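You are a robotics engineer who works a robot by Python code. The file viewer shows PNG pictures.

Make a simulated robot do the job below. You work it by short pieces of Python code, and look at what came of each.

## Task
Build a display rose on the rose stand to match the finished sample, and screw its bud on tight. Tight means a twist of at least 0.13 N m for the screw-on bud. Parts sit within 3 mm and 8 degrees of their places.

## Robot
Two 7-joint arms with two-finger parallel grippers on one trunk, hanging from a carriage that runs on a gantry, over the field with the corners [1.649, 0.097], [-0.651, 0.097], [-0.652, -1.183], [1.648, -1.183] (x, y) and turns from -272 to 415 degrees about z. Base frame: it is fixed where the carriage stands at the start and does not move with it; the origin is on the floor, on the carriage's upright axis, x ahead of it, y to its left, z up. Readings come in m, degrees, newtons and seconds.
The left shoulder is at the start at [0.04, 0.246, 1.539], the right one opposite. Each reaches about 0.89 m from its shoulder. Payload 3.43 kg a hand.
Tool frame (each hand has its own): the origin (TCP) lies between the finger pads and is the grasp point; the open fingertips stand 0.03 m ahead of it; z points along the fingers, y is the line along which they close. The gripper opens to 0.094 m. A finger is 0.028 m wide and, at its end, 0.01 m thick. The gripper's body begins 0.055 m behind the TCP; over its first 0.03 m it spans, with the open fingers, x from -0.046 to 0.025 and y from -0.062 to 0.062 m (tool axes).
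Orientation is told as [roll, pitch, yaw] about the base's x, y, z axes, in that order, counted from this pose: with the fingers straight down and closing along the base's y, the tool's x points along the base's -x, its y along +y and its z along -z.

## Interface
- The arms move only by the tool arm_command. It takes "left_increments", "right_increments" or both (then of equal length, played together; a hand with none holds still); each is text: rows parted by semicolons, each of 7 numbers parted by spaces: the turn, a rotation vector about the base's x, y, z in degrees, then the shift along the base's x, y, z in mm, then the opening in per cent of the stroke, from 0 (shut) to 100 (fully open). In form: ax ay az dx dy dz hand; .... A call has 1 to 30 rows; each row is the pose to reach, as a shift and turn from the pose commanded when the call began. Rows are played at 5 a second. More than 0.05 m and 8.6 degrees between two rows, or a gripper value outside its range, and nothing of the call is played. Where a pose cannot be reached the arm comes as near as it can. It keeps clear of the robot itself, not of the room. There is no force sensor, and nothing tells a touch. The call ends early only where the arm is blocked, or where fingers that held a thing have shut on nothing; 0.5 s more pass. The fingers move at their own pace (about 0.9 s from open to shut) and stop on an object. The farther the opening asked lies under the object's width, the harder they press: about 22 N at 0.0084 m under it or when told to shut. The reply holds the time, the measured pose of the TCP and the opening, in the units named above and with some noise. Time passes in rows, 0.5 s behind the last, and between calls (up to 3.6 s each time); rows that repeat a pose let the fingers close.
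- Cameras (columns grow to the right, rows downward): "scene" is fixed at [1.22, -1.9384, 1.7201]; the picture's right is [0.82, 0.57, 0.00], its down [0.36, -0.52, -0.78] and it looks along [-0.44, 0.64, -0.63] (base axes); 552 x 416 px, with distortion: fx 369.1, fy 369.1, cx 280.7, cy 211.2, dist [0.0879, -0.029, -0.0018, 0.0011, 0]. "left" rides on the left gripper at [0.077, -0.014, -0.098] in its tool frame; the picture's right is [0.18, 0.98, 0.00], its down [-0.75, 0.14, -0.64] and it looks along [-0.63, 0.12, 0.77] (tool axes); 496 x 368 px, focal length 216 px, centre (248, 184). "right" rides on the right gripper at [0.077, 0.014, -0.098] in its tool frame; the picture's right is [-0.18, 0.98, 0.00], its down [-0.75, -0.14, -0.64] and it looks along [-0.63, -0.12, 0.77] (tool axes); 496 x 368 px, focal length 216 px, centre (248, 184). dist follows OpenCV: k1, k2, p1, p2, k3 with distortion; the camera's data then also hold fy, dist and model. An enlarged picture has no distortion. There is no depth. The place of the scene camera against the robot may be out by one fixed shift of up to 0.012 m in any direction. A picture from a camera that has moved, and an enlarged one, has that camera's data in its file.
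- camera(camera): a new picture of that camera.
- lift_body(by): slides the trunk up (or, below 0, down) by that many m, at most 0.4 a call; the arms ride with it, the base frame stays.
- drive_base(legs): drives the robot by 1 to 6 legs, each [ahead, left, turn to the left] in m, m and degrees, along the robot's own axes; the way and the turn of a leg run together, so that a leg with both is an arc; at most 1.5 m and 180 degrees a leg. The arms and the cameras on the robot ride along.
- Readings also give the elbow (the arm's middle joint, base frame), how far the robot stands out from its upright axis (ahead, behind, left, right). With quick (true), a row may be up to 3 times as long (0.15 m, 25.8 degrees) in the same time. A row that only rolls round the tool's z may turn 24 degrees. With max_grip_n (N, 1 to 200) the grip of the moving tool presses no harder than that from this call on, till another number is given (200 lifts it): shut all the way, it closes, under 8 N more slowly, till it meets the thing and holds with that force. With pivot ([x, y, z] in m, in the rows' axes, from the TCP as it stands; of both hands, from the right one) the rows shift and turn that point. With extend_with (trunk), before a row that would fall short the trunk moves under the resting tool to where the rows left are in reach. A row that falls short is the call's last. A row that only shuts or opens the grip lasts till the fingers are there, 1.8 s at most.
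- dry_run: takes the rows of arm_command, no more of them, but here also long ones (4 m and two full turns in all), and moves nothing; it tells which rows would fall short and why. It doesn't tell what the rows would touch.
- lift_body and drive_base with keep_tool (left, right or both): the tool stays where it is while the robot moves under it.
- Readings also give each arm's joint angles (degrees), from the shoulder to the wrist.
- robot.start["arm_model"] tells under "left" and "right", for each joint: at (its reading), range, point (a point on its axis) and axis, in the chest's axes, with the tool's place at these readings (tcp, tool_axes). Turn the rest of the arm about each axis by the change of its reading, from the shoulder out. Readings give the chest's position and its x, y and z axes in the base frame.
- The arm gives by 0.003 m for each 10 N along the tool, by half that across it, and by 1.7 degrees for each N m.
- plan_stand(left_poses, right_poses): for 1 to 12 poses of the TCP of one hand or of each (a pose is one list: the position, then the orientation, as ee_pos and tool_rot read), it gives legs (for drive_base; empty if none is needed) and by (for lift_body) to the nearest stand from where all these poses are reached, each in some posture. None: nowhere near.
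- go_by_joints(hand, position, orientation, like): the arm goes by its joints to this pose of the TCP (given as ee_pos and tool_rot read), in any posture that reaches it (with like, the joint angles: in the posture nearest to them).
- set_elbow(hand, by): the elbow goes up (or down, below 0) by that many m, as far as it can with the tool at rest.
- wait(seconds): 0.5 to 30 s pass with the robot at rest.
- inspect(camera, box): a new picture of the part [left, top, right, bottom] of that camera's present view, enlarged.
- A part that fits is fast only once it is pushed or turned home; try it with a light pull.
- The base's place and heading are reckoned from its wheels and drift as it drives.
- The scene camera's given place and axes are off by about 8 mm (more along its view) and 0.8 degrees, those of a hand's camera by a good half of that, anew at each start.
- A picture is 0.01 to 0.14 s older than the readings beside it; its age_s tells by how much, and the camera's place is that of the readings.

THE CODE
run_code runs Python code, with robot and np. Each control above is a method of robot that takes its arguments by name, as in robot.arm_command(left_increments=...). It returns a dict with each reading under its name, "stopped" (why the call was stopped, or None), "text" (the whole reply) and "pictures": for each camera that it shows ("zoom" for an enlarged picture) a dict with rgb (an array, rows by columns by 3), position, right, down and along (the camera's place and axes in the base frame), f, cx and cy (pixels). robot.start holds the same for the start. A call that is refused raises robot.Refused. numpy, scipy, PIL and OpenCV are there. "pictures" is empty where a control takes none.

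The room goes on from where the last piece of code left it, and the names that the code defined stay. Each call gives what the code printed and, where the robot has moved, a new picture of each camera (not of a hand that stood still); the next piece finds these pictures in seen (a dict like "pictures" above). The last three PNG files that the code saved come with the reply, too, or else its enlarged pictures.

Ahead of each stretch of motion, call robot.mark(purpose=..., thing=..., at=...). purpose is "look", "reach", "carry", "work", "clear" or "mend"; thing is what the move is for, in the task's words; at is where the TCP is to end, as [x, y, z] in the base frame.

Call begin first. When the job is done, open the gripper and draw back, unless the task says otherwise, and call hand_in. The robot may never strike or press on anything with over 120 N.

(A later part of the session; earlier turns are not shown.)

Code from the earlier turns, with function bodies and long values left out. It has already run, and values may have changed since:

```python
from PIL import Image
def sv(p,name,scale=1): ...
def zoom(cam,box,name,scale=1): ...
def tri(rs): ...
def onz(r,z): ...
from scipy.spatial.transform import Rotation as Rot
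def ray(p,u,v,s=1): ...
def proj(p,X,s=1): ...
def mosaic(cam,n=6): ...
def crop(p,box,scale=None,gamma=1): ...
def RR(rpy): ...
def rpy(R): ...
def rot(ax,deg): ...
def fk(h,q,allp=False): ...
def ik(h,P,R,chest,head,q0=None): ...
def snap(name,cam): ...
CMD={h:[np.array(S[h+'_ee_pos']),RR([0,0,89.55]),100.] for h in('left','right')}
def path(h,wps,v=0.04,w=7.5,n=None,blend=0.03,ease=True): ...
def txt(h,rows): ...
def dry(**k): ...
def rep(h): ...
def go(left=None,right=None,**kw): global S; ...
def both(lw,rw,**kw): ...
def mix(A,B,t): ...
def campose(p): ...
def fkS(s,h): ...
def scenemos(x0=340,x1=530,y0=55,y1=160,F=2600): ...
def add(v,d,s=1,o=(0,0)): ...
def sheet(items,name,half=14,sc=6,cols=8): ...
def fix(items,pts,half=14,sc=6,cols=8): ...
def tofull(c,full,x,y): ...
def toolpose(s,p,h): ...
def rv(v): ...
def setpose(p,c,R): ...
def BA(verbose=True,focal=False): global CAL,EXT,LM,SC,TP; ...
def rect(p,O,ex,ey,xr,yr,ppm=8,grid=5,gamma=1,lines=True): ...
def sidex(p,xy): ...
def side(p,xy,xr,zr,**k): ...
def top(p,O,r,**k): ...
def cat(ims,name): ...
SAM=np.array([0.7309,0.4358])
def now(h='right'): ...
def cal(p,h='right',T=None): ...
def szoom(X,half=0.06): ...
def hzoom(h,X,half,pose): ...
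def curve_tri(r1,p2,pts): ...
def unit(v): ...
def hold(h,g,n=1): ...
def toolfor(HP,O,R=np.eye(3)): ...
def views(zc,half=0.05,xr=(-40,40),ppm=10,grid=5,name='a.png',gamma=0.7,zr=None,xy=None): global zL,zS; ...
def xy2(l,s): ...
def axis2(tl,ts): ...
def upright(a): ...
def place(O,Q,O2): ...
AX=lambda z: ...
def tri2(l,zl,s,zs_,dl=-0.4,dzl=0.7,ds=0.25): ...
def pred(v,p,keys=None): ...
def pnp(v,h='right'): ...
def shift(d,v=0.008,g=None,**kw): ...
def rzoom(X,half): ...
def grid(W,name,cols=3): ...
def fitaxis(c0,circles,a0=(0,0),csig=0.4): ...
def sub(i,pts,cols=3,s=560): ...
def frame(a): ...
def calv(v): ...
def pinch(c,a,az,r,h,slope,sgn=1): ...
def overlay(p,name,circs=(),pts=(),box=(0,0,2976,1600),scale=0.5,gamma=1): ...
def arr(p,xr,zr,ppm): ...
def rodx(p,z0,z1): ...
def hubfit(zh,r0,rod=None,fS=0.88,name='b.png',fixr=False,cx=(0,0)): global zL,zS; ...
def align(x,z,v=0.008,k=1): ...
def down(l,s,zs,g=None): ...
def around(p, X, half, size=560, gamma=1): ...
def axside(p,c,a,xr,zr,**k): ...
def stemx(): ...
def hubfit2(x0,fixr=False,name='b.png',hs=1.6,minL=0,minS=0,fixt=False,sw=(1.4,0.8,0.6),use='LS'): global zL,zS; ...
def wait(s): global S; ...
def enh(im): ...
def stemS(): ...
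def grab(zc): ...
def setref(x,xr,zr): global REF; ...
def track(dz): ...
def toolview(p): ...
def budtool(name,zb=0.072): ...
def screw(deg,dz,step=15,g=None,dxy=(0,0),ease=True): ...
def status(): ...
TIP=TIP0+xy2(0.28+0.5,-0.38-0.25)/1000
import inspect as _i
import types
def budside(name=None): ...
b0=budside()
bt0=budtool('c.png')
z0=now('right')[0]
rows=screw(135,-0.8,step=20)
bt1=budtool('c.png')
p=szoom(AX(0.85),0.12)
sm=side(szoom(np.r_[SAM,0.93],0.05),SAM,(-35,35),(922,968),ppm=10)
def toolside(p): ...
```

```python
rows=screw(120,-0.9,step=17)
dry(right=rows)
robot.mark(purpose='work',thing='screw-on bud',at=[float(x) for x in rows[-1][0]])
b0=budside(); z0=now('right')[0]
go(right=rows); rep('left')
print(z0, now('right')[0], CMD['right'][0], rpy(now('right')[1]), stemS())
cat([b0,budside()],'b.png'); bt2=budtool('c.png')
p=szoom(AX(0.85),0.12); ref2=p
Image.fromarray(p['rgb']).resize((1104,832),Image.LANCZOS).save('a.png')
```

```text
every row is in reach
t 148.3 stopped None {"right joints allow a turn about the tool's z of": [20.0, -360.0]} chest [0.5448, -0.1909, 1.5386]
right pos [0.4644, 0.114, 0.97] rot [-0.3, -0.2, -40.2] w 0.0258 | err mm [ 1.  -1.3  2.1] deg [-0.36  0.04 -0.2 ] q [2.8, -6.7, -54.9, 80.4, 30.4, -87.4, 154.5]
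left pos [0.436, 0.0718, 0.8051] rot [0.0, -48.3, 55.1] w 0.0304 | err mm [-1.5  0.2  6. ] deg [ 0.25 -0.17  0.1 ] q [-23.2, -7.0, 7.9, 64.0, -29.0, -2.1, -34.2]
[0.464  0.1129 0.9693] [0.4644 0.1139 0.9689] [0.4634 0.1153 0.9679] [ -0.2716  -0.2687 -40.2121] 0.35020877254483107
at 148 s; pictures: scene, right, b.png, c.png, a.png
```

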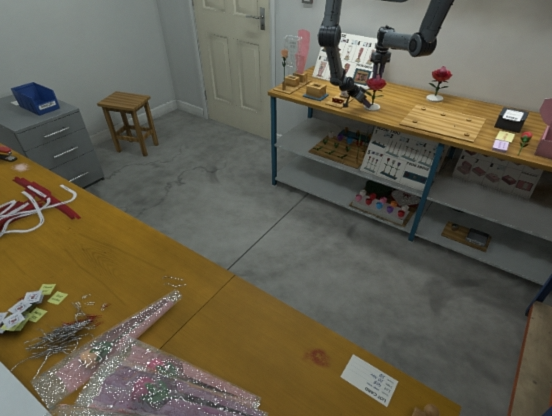

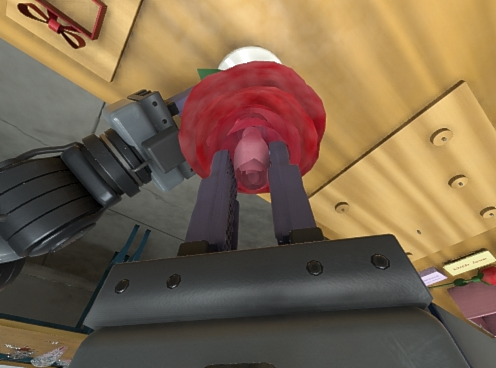

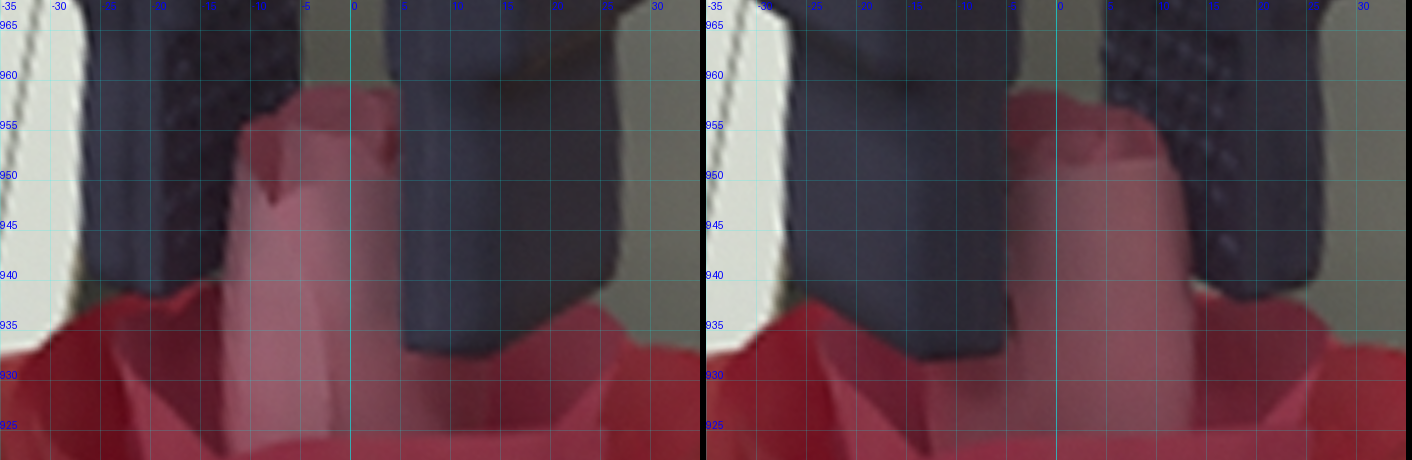

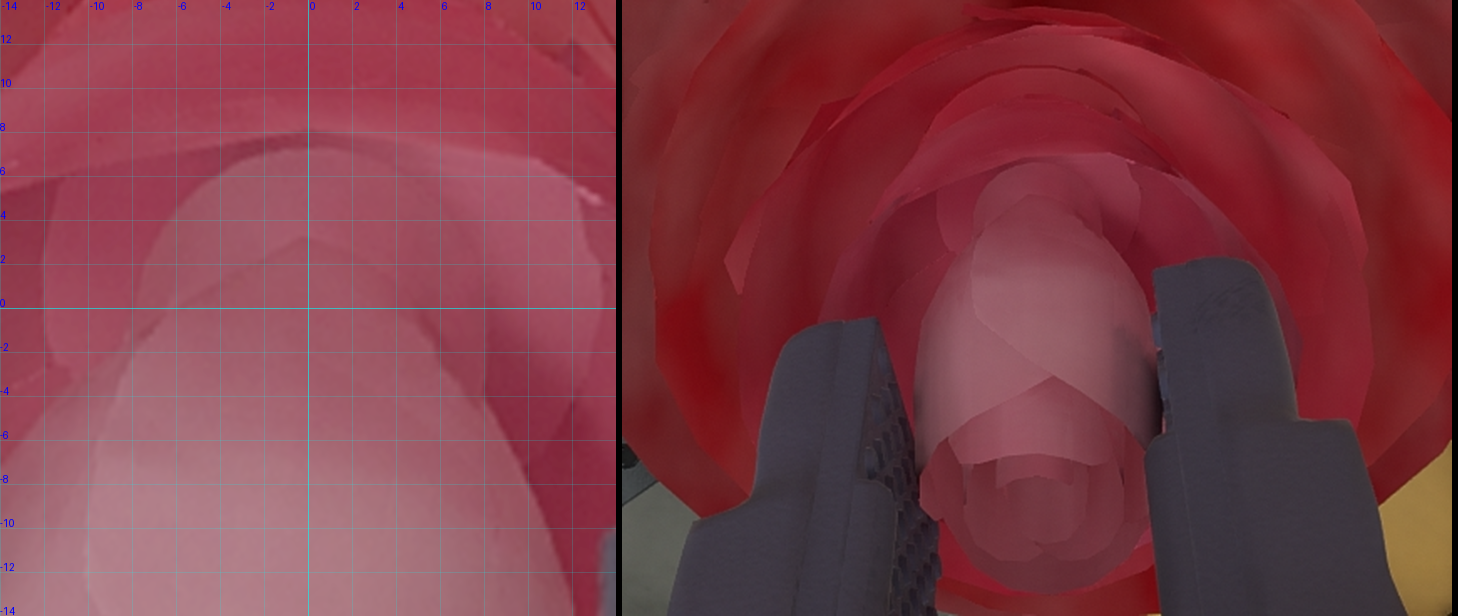

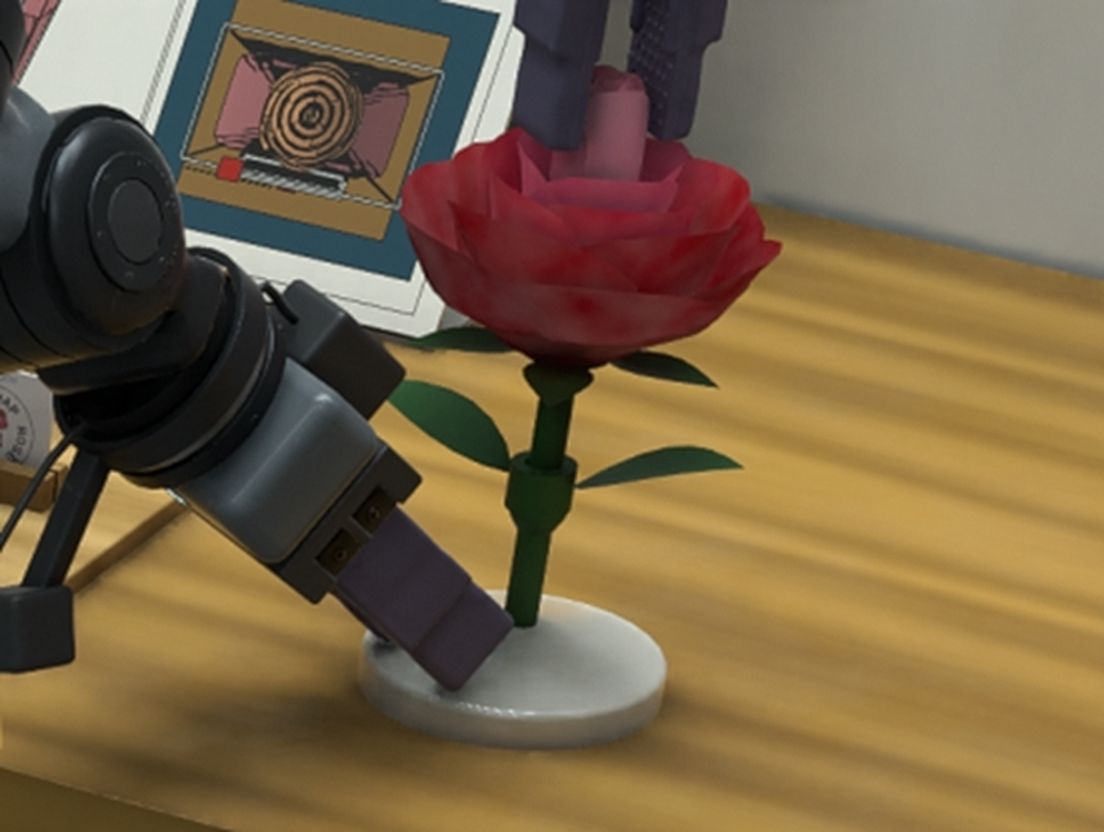

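```python
def windback(deg,dz):
    P,R,g=CMD['right']
    return [(P,R,36.)]+screw(-deg,dz,step=22.5,g=36.)
for d in (360,420,450):
    r=dry(right=windback(d,1.0))
preR=robot.camera(camera='right')['pictures']['right']; snap('R27','right');
```

```text
right hand would fall short: row 10, 11, 12, 13, 14, 15, 16 (row 10: the arm would meet the robot's body; short by 0.001 m and 138.0 degrees; another posture of the arm reaches the last pose; with extend_with the robot looks for a place from which the rows are in reach)
right hand would fall short: row 10, 11, 12, 13, 14, 15, 16 (row 10: the arm would meet the robot's body; short by 0.0 m and 141.0 degrees; another posture of the arm reaches the last pose; with extend_with the robot looks for a place from which the rows are in reach)
right hand would fall short: row 10, 11, 12, 13, 14, 15, 16 (row 10: the arm would meet the robot's body; short by 0.001 m and 138.0 degrees; another posture of the arm reaches the last pose; with extend_with the robot looks for a place from which the rows are in reach)
at 148 s; pictures: scene, 1704_zoom.png, 1705_zoom.png, 1706_zoom.png
```

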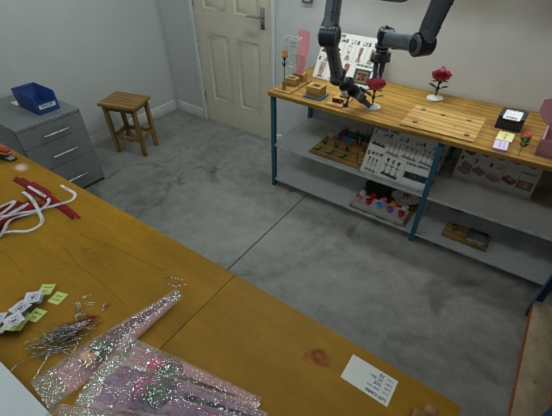

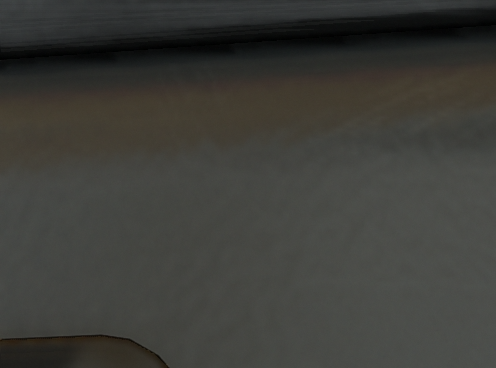

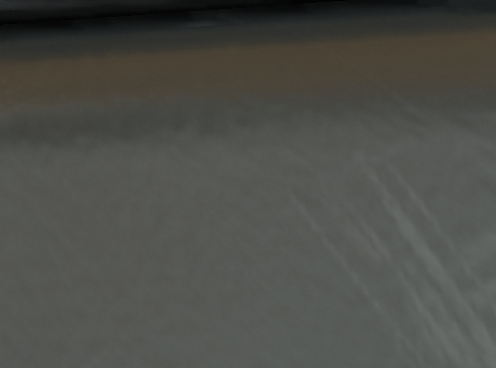

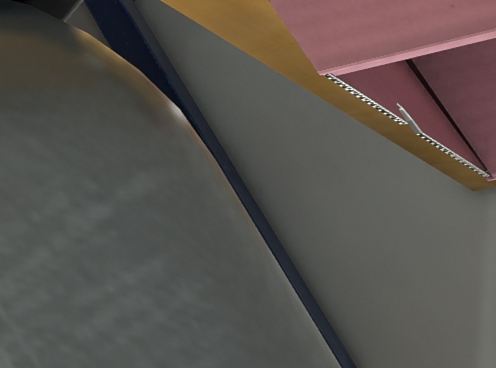

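```python
def txt(h,rows):
    P0,R0_,_=CMD[h]; out=[]; prev=np.zeros(3)
    for P,R,g in rows:
        v=np.degrees(Rot.from_matrix(R@R0_.T).as_rotvec()); n=np.linalg.norm(v)
        if np.linalg.norm(prev)>120:
            u=v/n if n>1e-6 else prev/np.linalg.norm(prev)
            v=min((v+k*360*u for k in(-2,-1,0,1,2)),key=lambda w:np.linalg.norm(w-prev))
        prev=v; out.append(' '.join('%.3f'%x for x in np.r_[v,(P-P0)*1000,np.clip(g,0,100)]))
    return '; '.join(out)
print(txt('right',windback(450,1.0)))
for d in (360,420,450,480):
    r=dry(right=windback(d,1.0))
```

```text
0.000 0.000 0.000 0.000 0.000 0.000 36.000; 0.000 0.000 11.250 -0.045 -0.135 0.025 36.000; 0.000 0.000 33.750 -0.053 -0.419 0.075 36.000; 0.000 0.000 56.250 0.049 -0.685 0.125 36.000; 0.000 0.000 78.750 0.244 -0.891 0.175 36.000; 0.000 0.000 101.250 0.503 -1.007 0.225 36.000; 0.000 0.000 123.750 0.787 -1.014 0.275 36.000; 0.000 0.000 146.250 1.053 -0.913 0.325 36.000; 0.000 0.000 168.750 1.259 -0.717 0.375 36.000; 0.000 0.000 191.250 1.375 -0.458 0.425 36.000; 0.000 0.000 213.750 1.382 -0.174 0.475 36.000; 0.000 0.000 236.250 1.281 0.091 0.525 36.000; 0.000 0.000 258.750 1.086 0.297 0.575 36.000; 0.000 0.000 281.250 0.826 0.413 0.625 36.000; 0.000 0.000 303.750 0.542 0.421 0.675 36.000; 0.000 0.000 326.250 0.277 0.319 0.725 36.000; 0.000 0.000 348.750 0.071 0.124 0.775 36.000; 0.000 0.000 371.250 -0.045 -0.135 0.825 36.000; 0.000 0.000 393.750 -0.053 -0.419 0.875 36.000; 0.000 0.000 416.250 0.049 -0.685 0.925 36.000; 0.000 0.000 438.750 0.244 -0.891 0.975 36.000; 0.000 0.000 450.000 0.368 -0.962 1.000 36.000
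every row is in reach
Traceback (most recent call last):
  File "code107", line 12, in <module>
    r=dry(right=windback(d,1.0))
  File "code11", line 38, in dry
    r=robot.dry_run(**{h+'_increments':txt(h,rows) for h,rows in k.items()}); print(r['text']); return r
Refused: 408.947 is not a number from -400 to 400
at 148 s; pictures: scene
```

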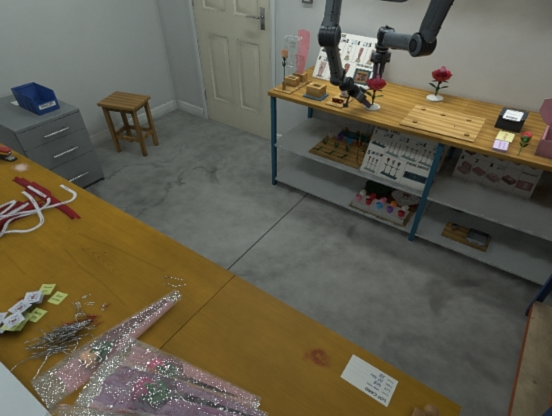

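```python
def windback(deg,dz,g=42.):
    P,R,g0=CMD['right']; rows=screw(-deg,0,step=22.5,g=g); n=len(rows)
    return [(P,R,g)]+[(a+[0,0,(dz+2.5*min(1,(n-1-i)/4))*min(1,(i+1)/2)/1000],b,c) for i,(a,b,c) in enumerate(rows)]
rows=windback(360,1.2)
robot.mark(purpose='reach',thing='screw-on bud',at=[float(x) for x in rows[-1][0]])
b0=budside(); z0=now('right')[0]
go(right=rows); rep('left')
print(z0, now('right')[0], CMD['right'][0], rpy(now('right')[1]), stemS())
cat([b0,budside()],'b.png'); bt3=budtool('c.png')
p=szoom(AX(0.85),0.12); ref3=p
Image.fromarray(p['rgb']).resize((1104,832),Image.LANCZOS).save('a.png')
```

```text
t 152.8 stopped None {"right joints allow a turn about the tool's z of": [360.0, -130.0]} chest [0.545, -0.1903, 1.5388]
right pos [0.4636, 0.1128, 0.9691] rot [0.1, 0.2, -39.7] w 0.0395 | err mm [ 0.2 -2.5  0. ] deg [0.2  0.09 0.3 ] q [42.6, -2.4, -87.9, 70.4, -74.0, -45.5, -75.6]
left pos [0.436, 0.0718, 0.8051] rot [-0.1, -48.4, 55.0] w 0.0304 | err mm [-1.5  0.2  6. ] deg [ 0.29 -0.28 -0.07] q [-23.2, -6.9, 7.8, 64.0, -29.1, -2.1, -34.2]
[0.4644 0.1139 0.9689] [0.4637 0.1133 0.9689] [0.4634 0.1153 0.9691] [  0.0738   0.1105 -39.8073] 0.42565470675116535
at 153 s; pictures: scene, right, b.png, c.png, a.png
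```

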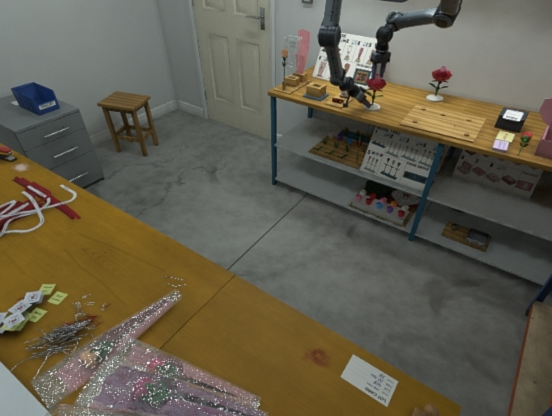

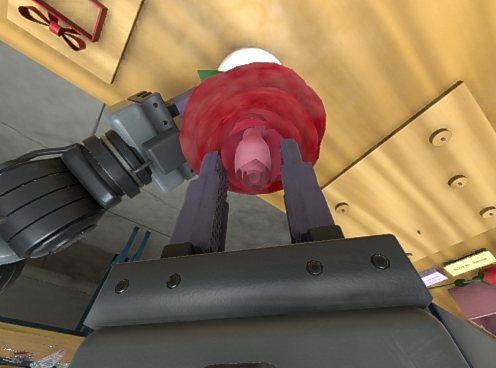

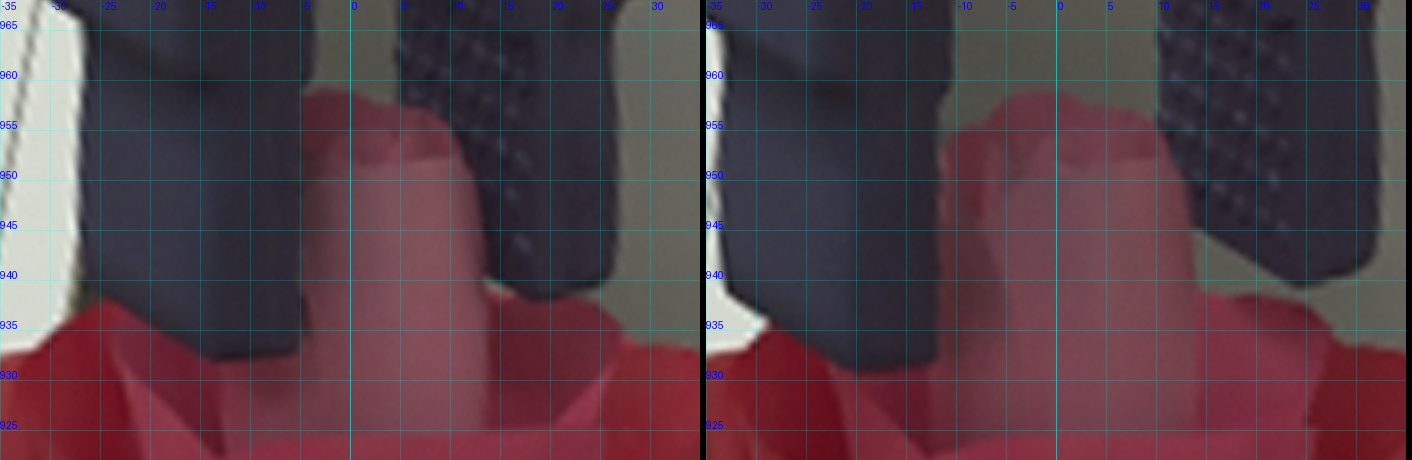

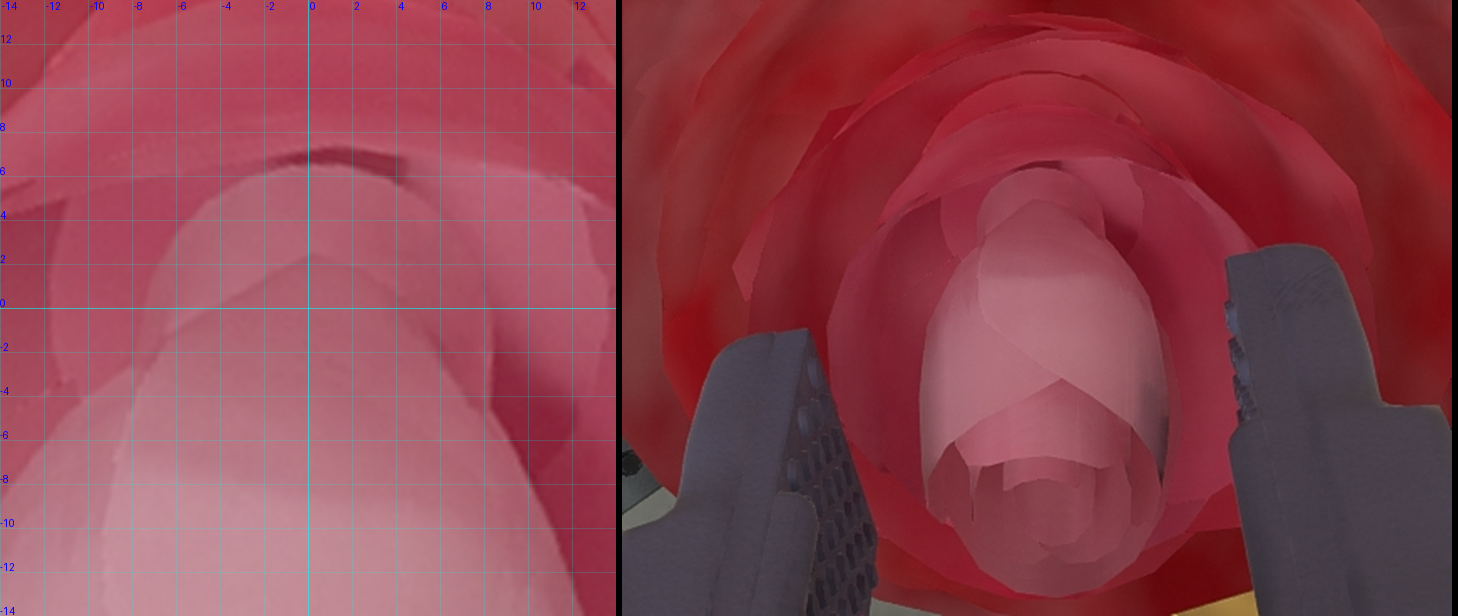

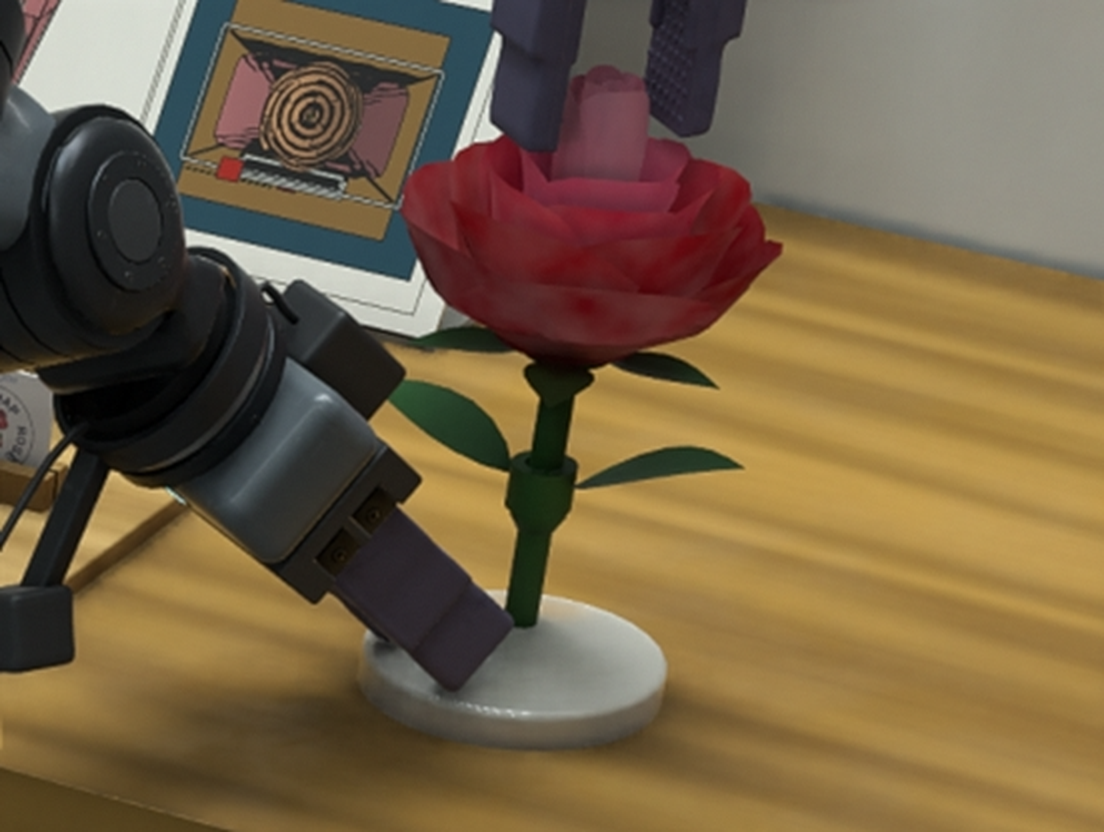

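```python
BT=np.zeros(3)
def stroke(deg,dz,dtool=(0,0),step=20):
    old=list(CMD['right']); P,R,g=old; Pn=P+R@np.r_[dtool,0]/1000
    CMD['right']=[Pn,R,0.]; rows=screw(deg,dz,step=step); CMD['right']=old
    return [(Pn,R,34.),(Pn,R,0.)]+rows
rows=stroke(360,-1.7,(-0.7,0.4)); dry(right=rows)
robot.mark(purpose='work',thing='screw-on bud',at=[float(x) for x in rows[-1][0]])
b0=budside(); z0=now('right')[0]
go(right=rows,max_grip_n=10); rep('left')
print(z0, now('right')[0], CMD['right'][0], rpy(now('right')[1]), stemS())
cat([b0,budside()],'b.png'); bt4=budtool('c.png')
p=szoom(AX(0.85),0.12); ref4=p
Image.fromarray(p['rgb']).resize((1104,832),Image.LANCZOS).save('a.png')
```

```text
every row is in reach
t 158.5 stopped None {"right joints allow a turn about the tool's z of": [10.0, -360.0]} chest [0.545, -0.1904, 1.5392]
right pos [0.4646, 0.1138, 0.9677] rot [-0.1, 0.2, -40.2] w 0.0261 | err mm [ 0.4 -1.4  0.3] deg [ 0.05  0.22 -0.2 ] q [2.5, -7.4, -55.2, 79.7, 35.3, -86.3, 149.9]
left pos [0.4361, 0.0721, 0.8051] rot [0.1, -48.4, 55.0] w 0.0304 | err mm [-1.4  0.5  6. ] deg [ 0.37 -0.17  0.07] q [-23.1, -7.0, 7.9, 63.9, -29.0, -2.0, -34.2]
[0.4637 0.1133 0.9689] [0.4642 0.1141 0.9673] [0.4642 0.1152 0.9674] [ -0.0866   0.1914 -40.2226] 0.5411857128083408
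at 159 s; pictures: scene, right, b.png, c.png, a.png
```

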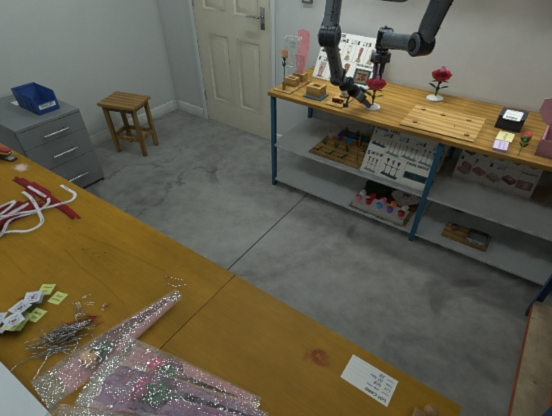

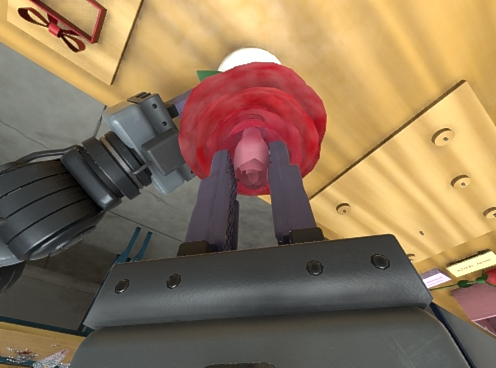

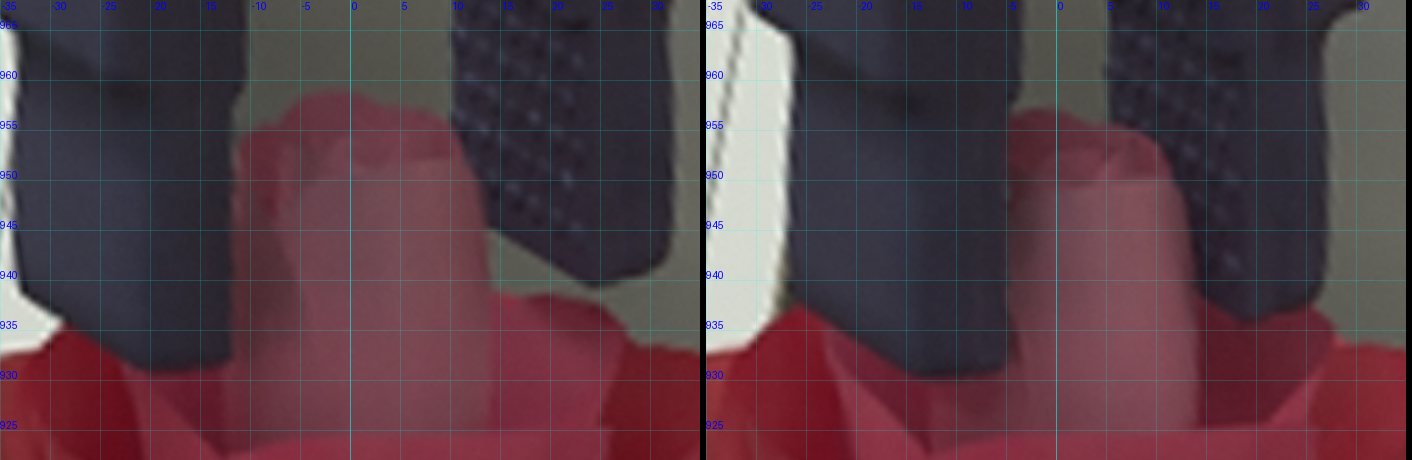

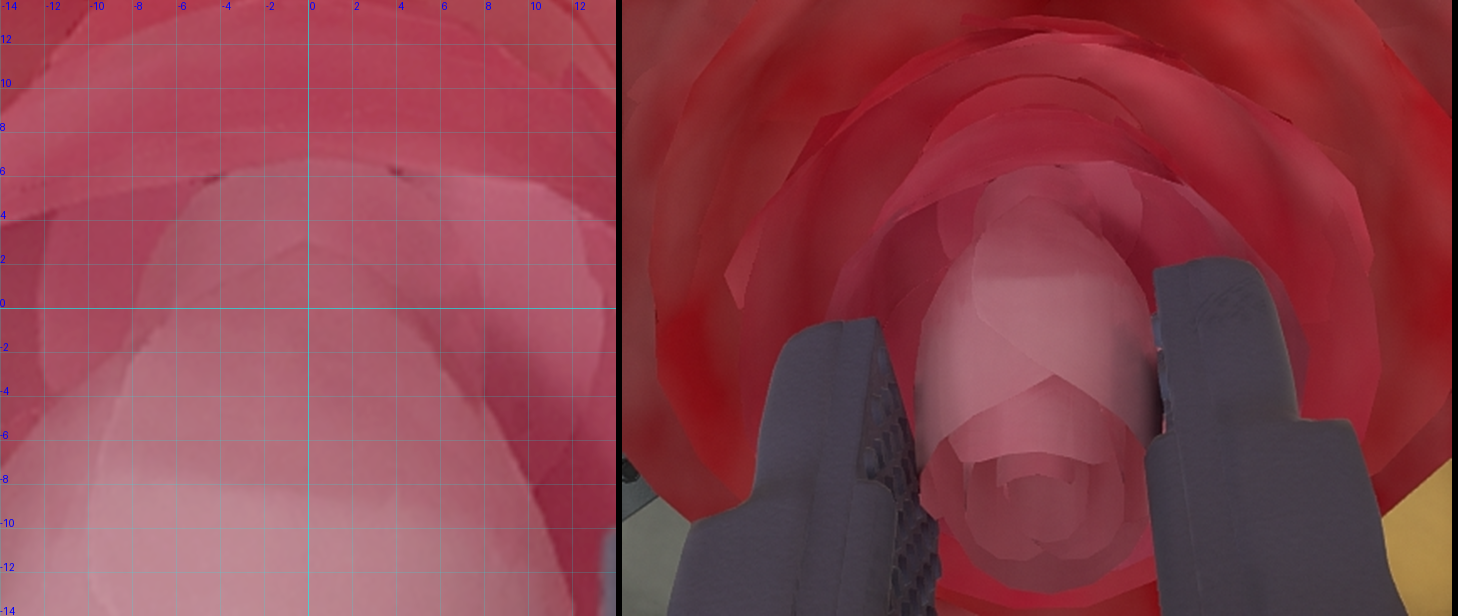

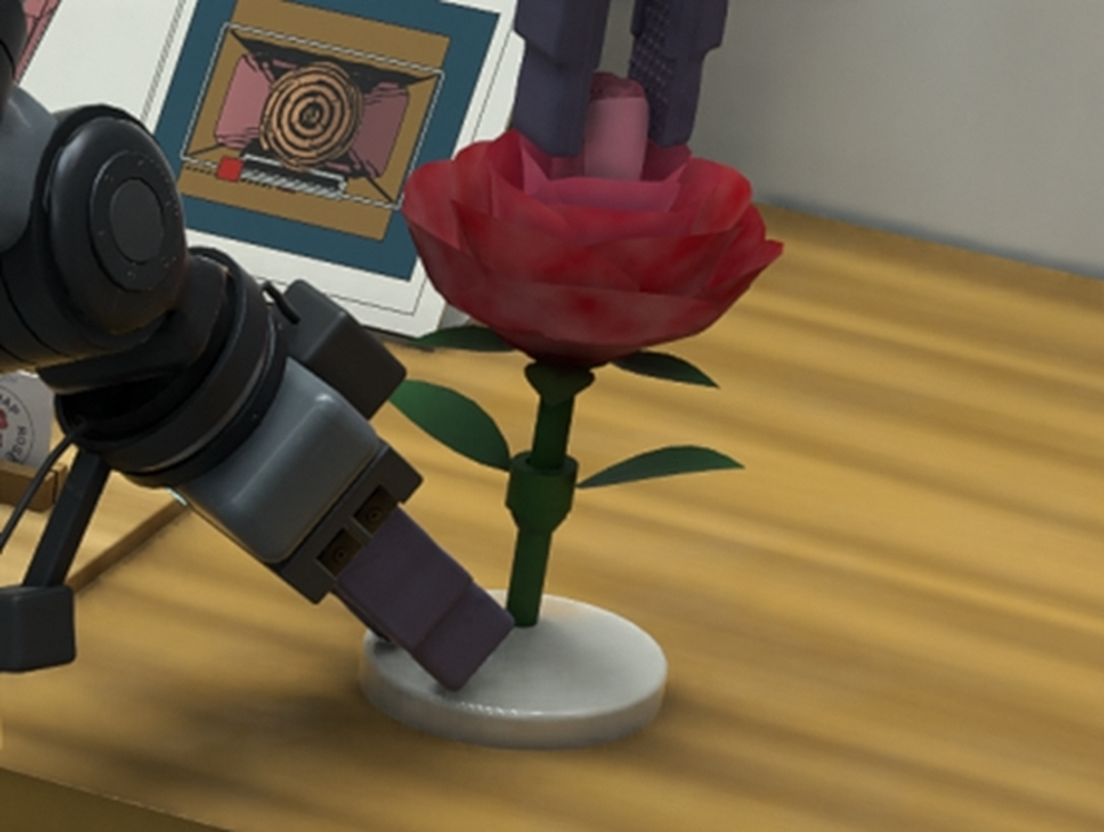

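```python
rows=windback(360,1.0)
robot.mark(purpose='reach',thing='screw-on bud',at=[float(x) for x in rows[-1][0]])
b0=budside(); z0=now('right')[0]
go(right=rows); rep('left')
print(z0, now('right')[0], CMD['right'][0], rpy(now('right')[1]), stemS())
cat([sm,budside()],'b.png'); bt5=budtool('c.png')
```

```text
t 163.6 stopped None {"right joints allow a turn about the tool's z of": [290.0, -130.0]} chest [0.545, -0.1903, 1.539]
right pos [0.4636, 0.1132, 0.9709] rot [0.1, -0.1, -40.0] w 0.0396 | err mm [-0.6 -2.   2.5] deg [ 0.01 -0.14  0.  ] q [27.9, -3.1, -65.5, 69.1, -77.3, -65.5, -91.4]
left pos [0.4356, 0.0714, 0.8039] rot [0.0, -48.3, 54.9] w 0.0304 | err mm [-1.9 -0.2  4.8] deg [ 0.25 -0.17 -0.1 ] q [-23.2, -6.9, 7.8, 63.9, -29.0, -2.1, -34.2]
[0.4642 0.1141 0.9673] [0.4638 0.1137 0.9703] [0.4642 0.1152 0.9684] [  0.1031  -0.0613 -40.0513] 0.6054117242063732
at 164 s; pictures: scene, right, b.png, c.png
```

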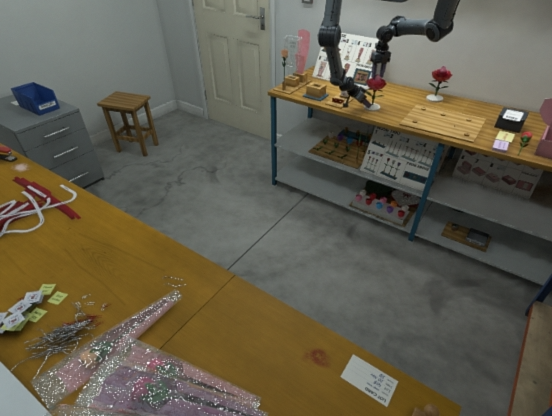

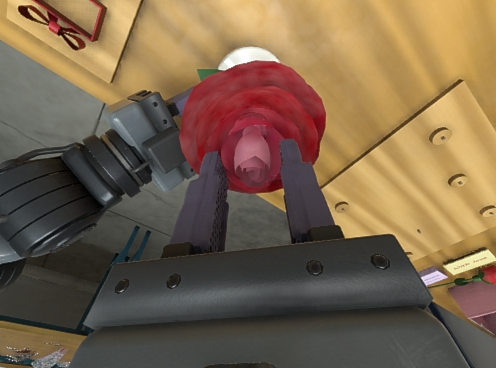

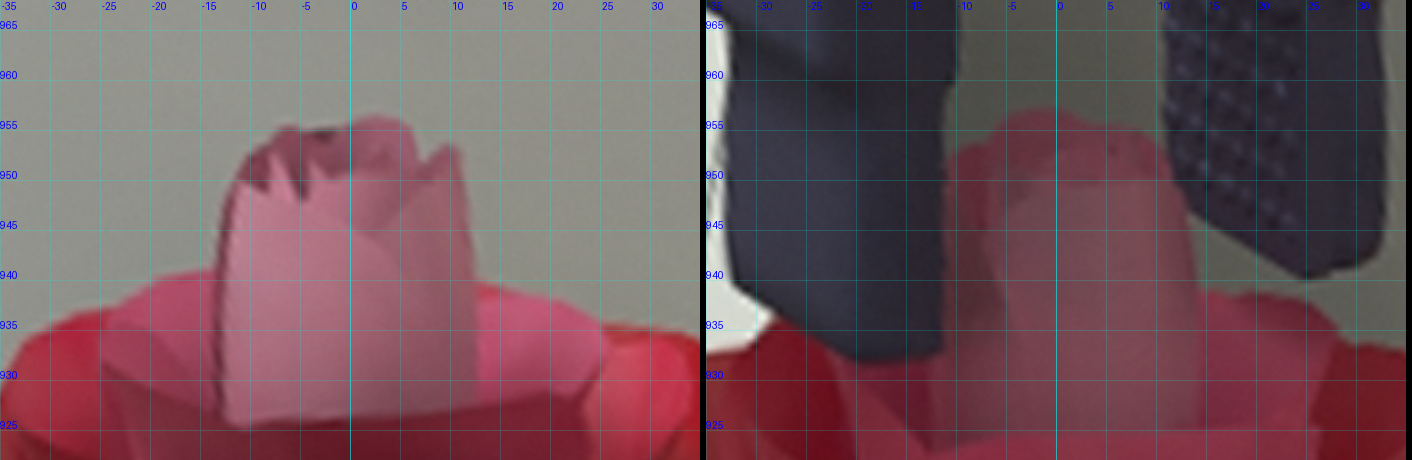

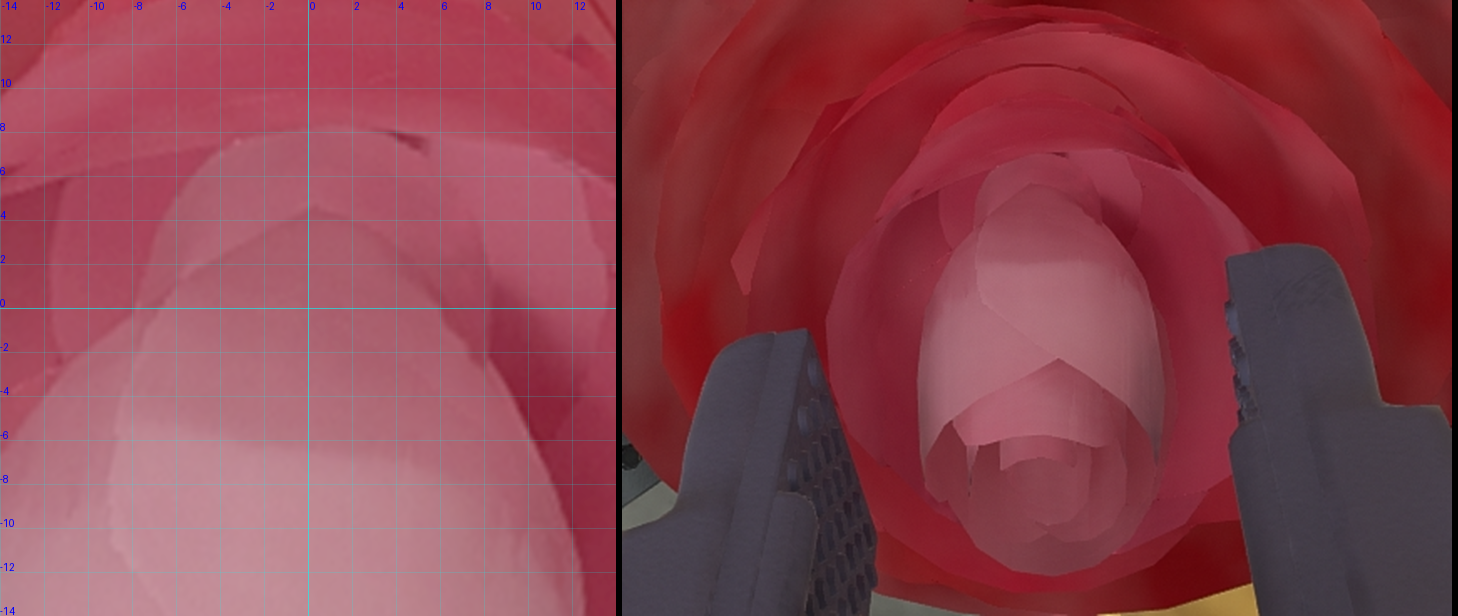

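```python
rows=stroke(135,-0.75,(0,0.2))
robot.mark(purpose='work',thing='screw-on bud',at=[float(x) for x in rows[-1][0]])
b0=budside(); z0=now('right')[0]
go(right=rows,max_grip_n=10); rep('left')
print(z0, now('right')[0], CMD['right'][0], rpy(now('right')[1]), rpy(CMD['right'][1]), stemS())
cat([b0,budside()],'b.png'); bt6=budtool('c.png')
p=szoom(AX(0.85),0.12); ref6=p
Image.fromarray(p['rgb']).resize((1104,832),Image.LANCZOS).save('a.png')
```

```text
t 166.8 stopped None {"right joints allow a turn about the tool's z of": [150.0, -270.0]} chest [0.5451, -0.1904, 1.5394]
right pos [0.4649, 0.1144, 0.9685] rot [0.0, 0.1, -175.4] w 0.0256 | err mm [ 0.6 -0.9  0.9] deg [ 0.01 -0.1  -0.4 ] q [6.4, -4.1, -47.1, 79.9, -33.6, -86.8, -14.4]
left pos [0.4356, 0.0714, 0.8039] rot [0.0, -48.3, 54.9] w 0.0304 | err mm [-1.9 -0.2  4.8] deg [ 0.25 -0.17 -0.1 ] q [-23.0, -6.9, 7.8, 63.6, -29.0, -1.9, -34.3]
[0.4638 0.1137 0.9703] [0.4644 0.114  0.9683] [0.4643 0.1153 0.9676] [  -0.0462    0.1054 -175.3993] [   0.    0. -175.] 0.631780192011357
at 167 s; pictures: scene, right, b.png, c.png, a.png
```

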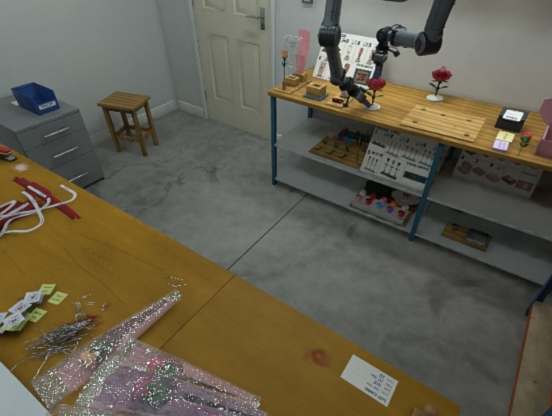

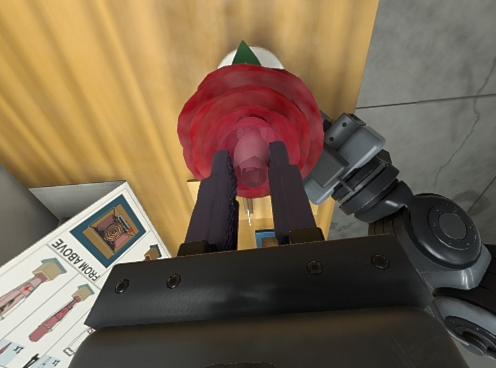

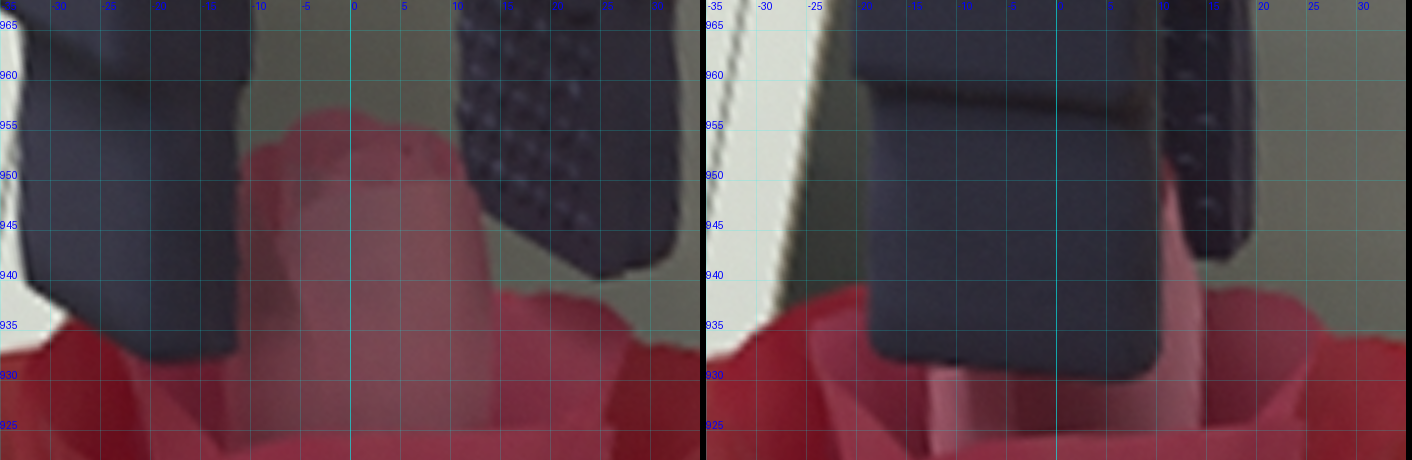

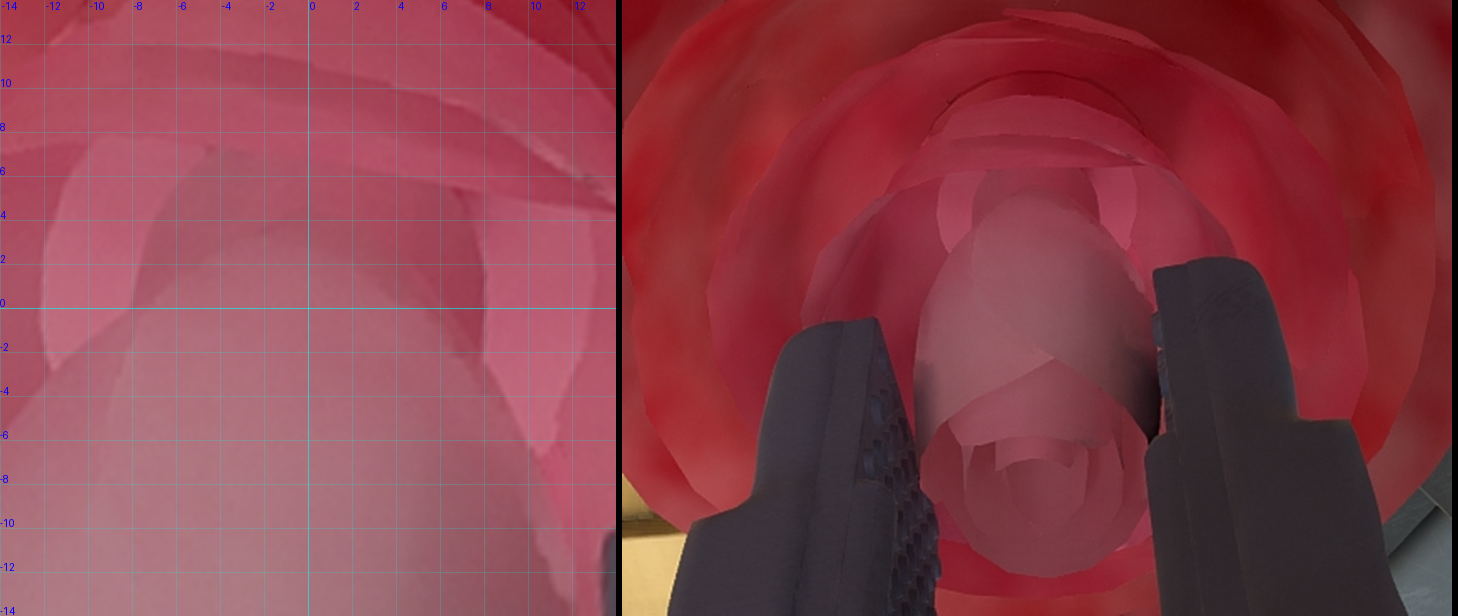

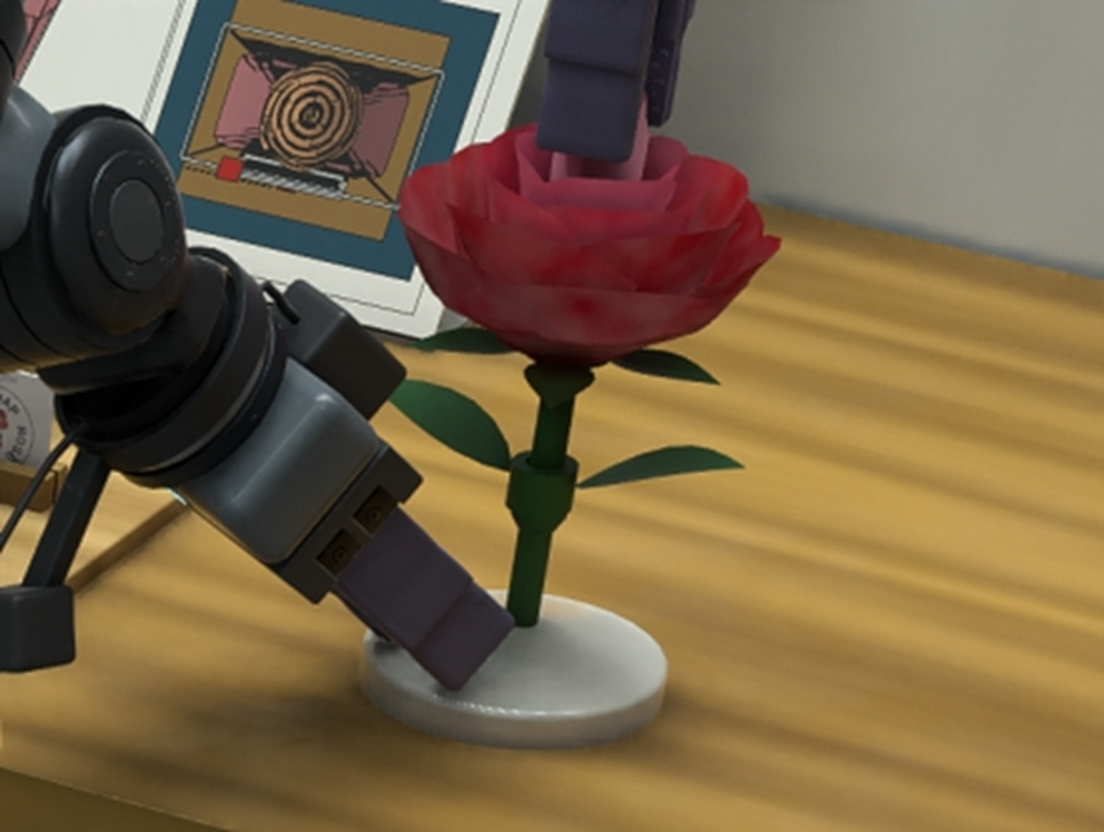

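```python
def tight(deg,dz,step=10,**kw):
    global btp,refp
    rows=screw(deg,dz,step=step)
    robot.mark(purpose='work',thing='screw-on bud',at=[float(x) for x in rows[-1][0]])
    go(right=rows,**kw); rep('left')
    print(now('right')[0], CMD['right'][0], rpy(now('right')[1]), rpy(CMD['right'][1]), stemS())
    b=hzoom('right',[0,0,0.05],0.035,EXT['right']); p=szoom(AX(0.85),0.12)
    f=lambda q: Image.fromarray(q['rgb']).resize((830,616),Image.LANCZOS).crop((100,0,730,616))
    g=lambda q: Image.fromarray(q['rgb']).resize((1104,832),Image.LANCZOS).crop((300,0,850,780))
    cat([f(btp),f(b)],'c.png'); cat([g(refp),g(p)],'a.png'); btp,refp=b,p
btp,refp=bt6,ref6
tight(30,-0.1)
```

```text
t 167.9 stopped None {"right joints allow a turn about the tool's z of": [120.0, -300.0]} chest [0.5451, -0.1903, 1.5394]
right pos [0.4648, 0.1144, 0.9683] rot [0.1, 0.4, 155.0] w 0.0256 | err mm [ 0.5 -0.9  0.8] deg [-0.26 -0.32 -0.  ] q [4.7, -3.9, -48.6, 81.3, -19.2, -87.5, 2.2]
left pos [0.4356, 0.0715, 0.8039] rot [0.0, -48.5, 55.0] w 0.0304 | err mm [-1.9 -0.1  4.8] deg [ 0.41 -0.29  0.  ] q [-23.0, -6.9, 7.8, 63.6, -29.0, -1.9, -34.3]
[0.4645 0.1143 0.968 ] [0.4643 0.1153 0.9675] [  0.0056   0.352  155.0982] [  0.   0. 155.] 0.6330633239246355
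at 168 s; pictures: scene, right, c.png, a.png
```

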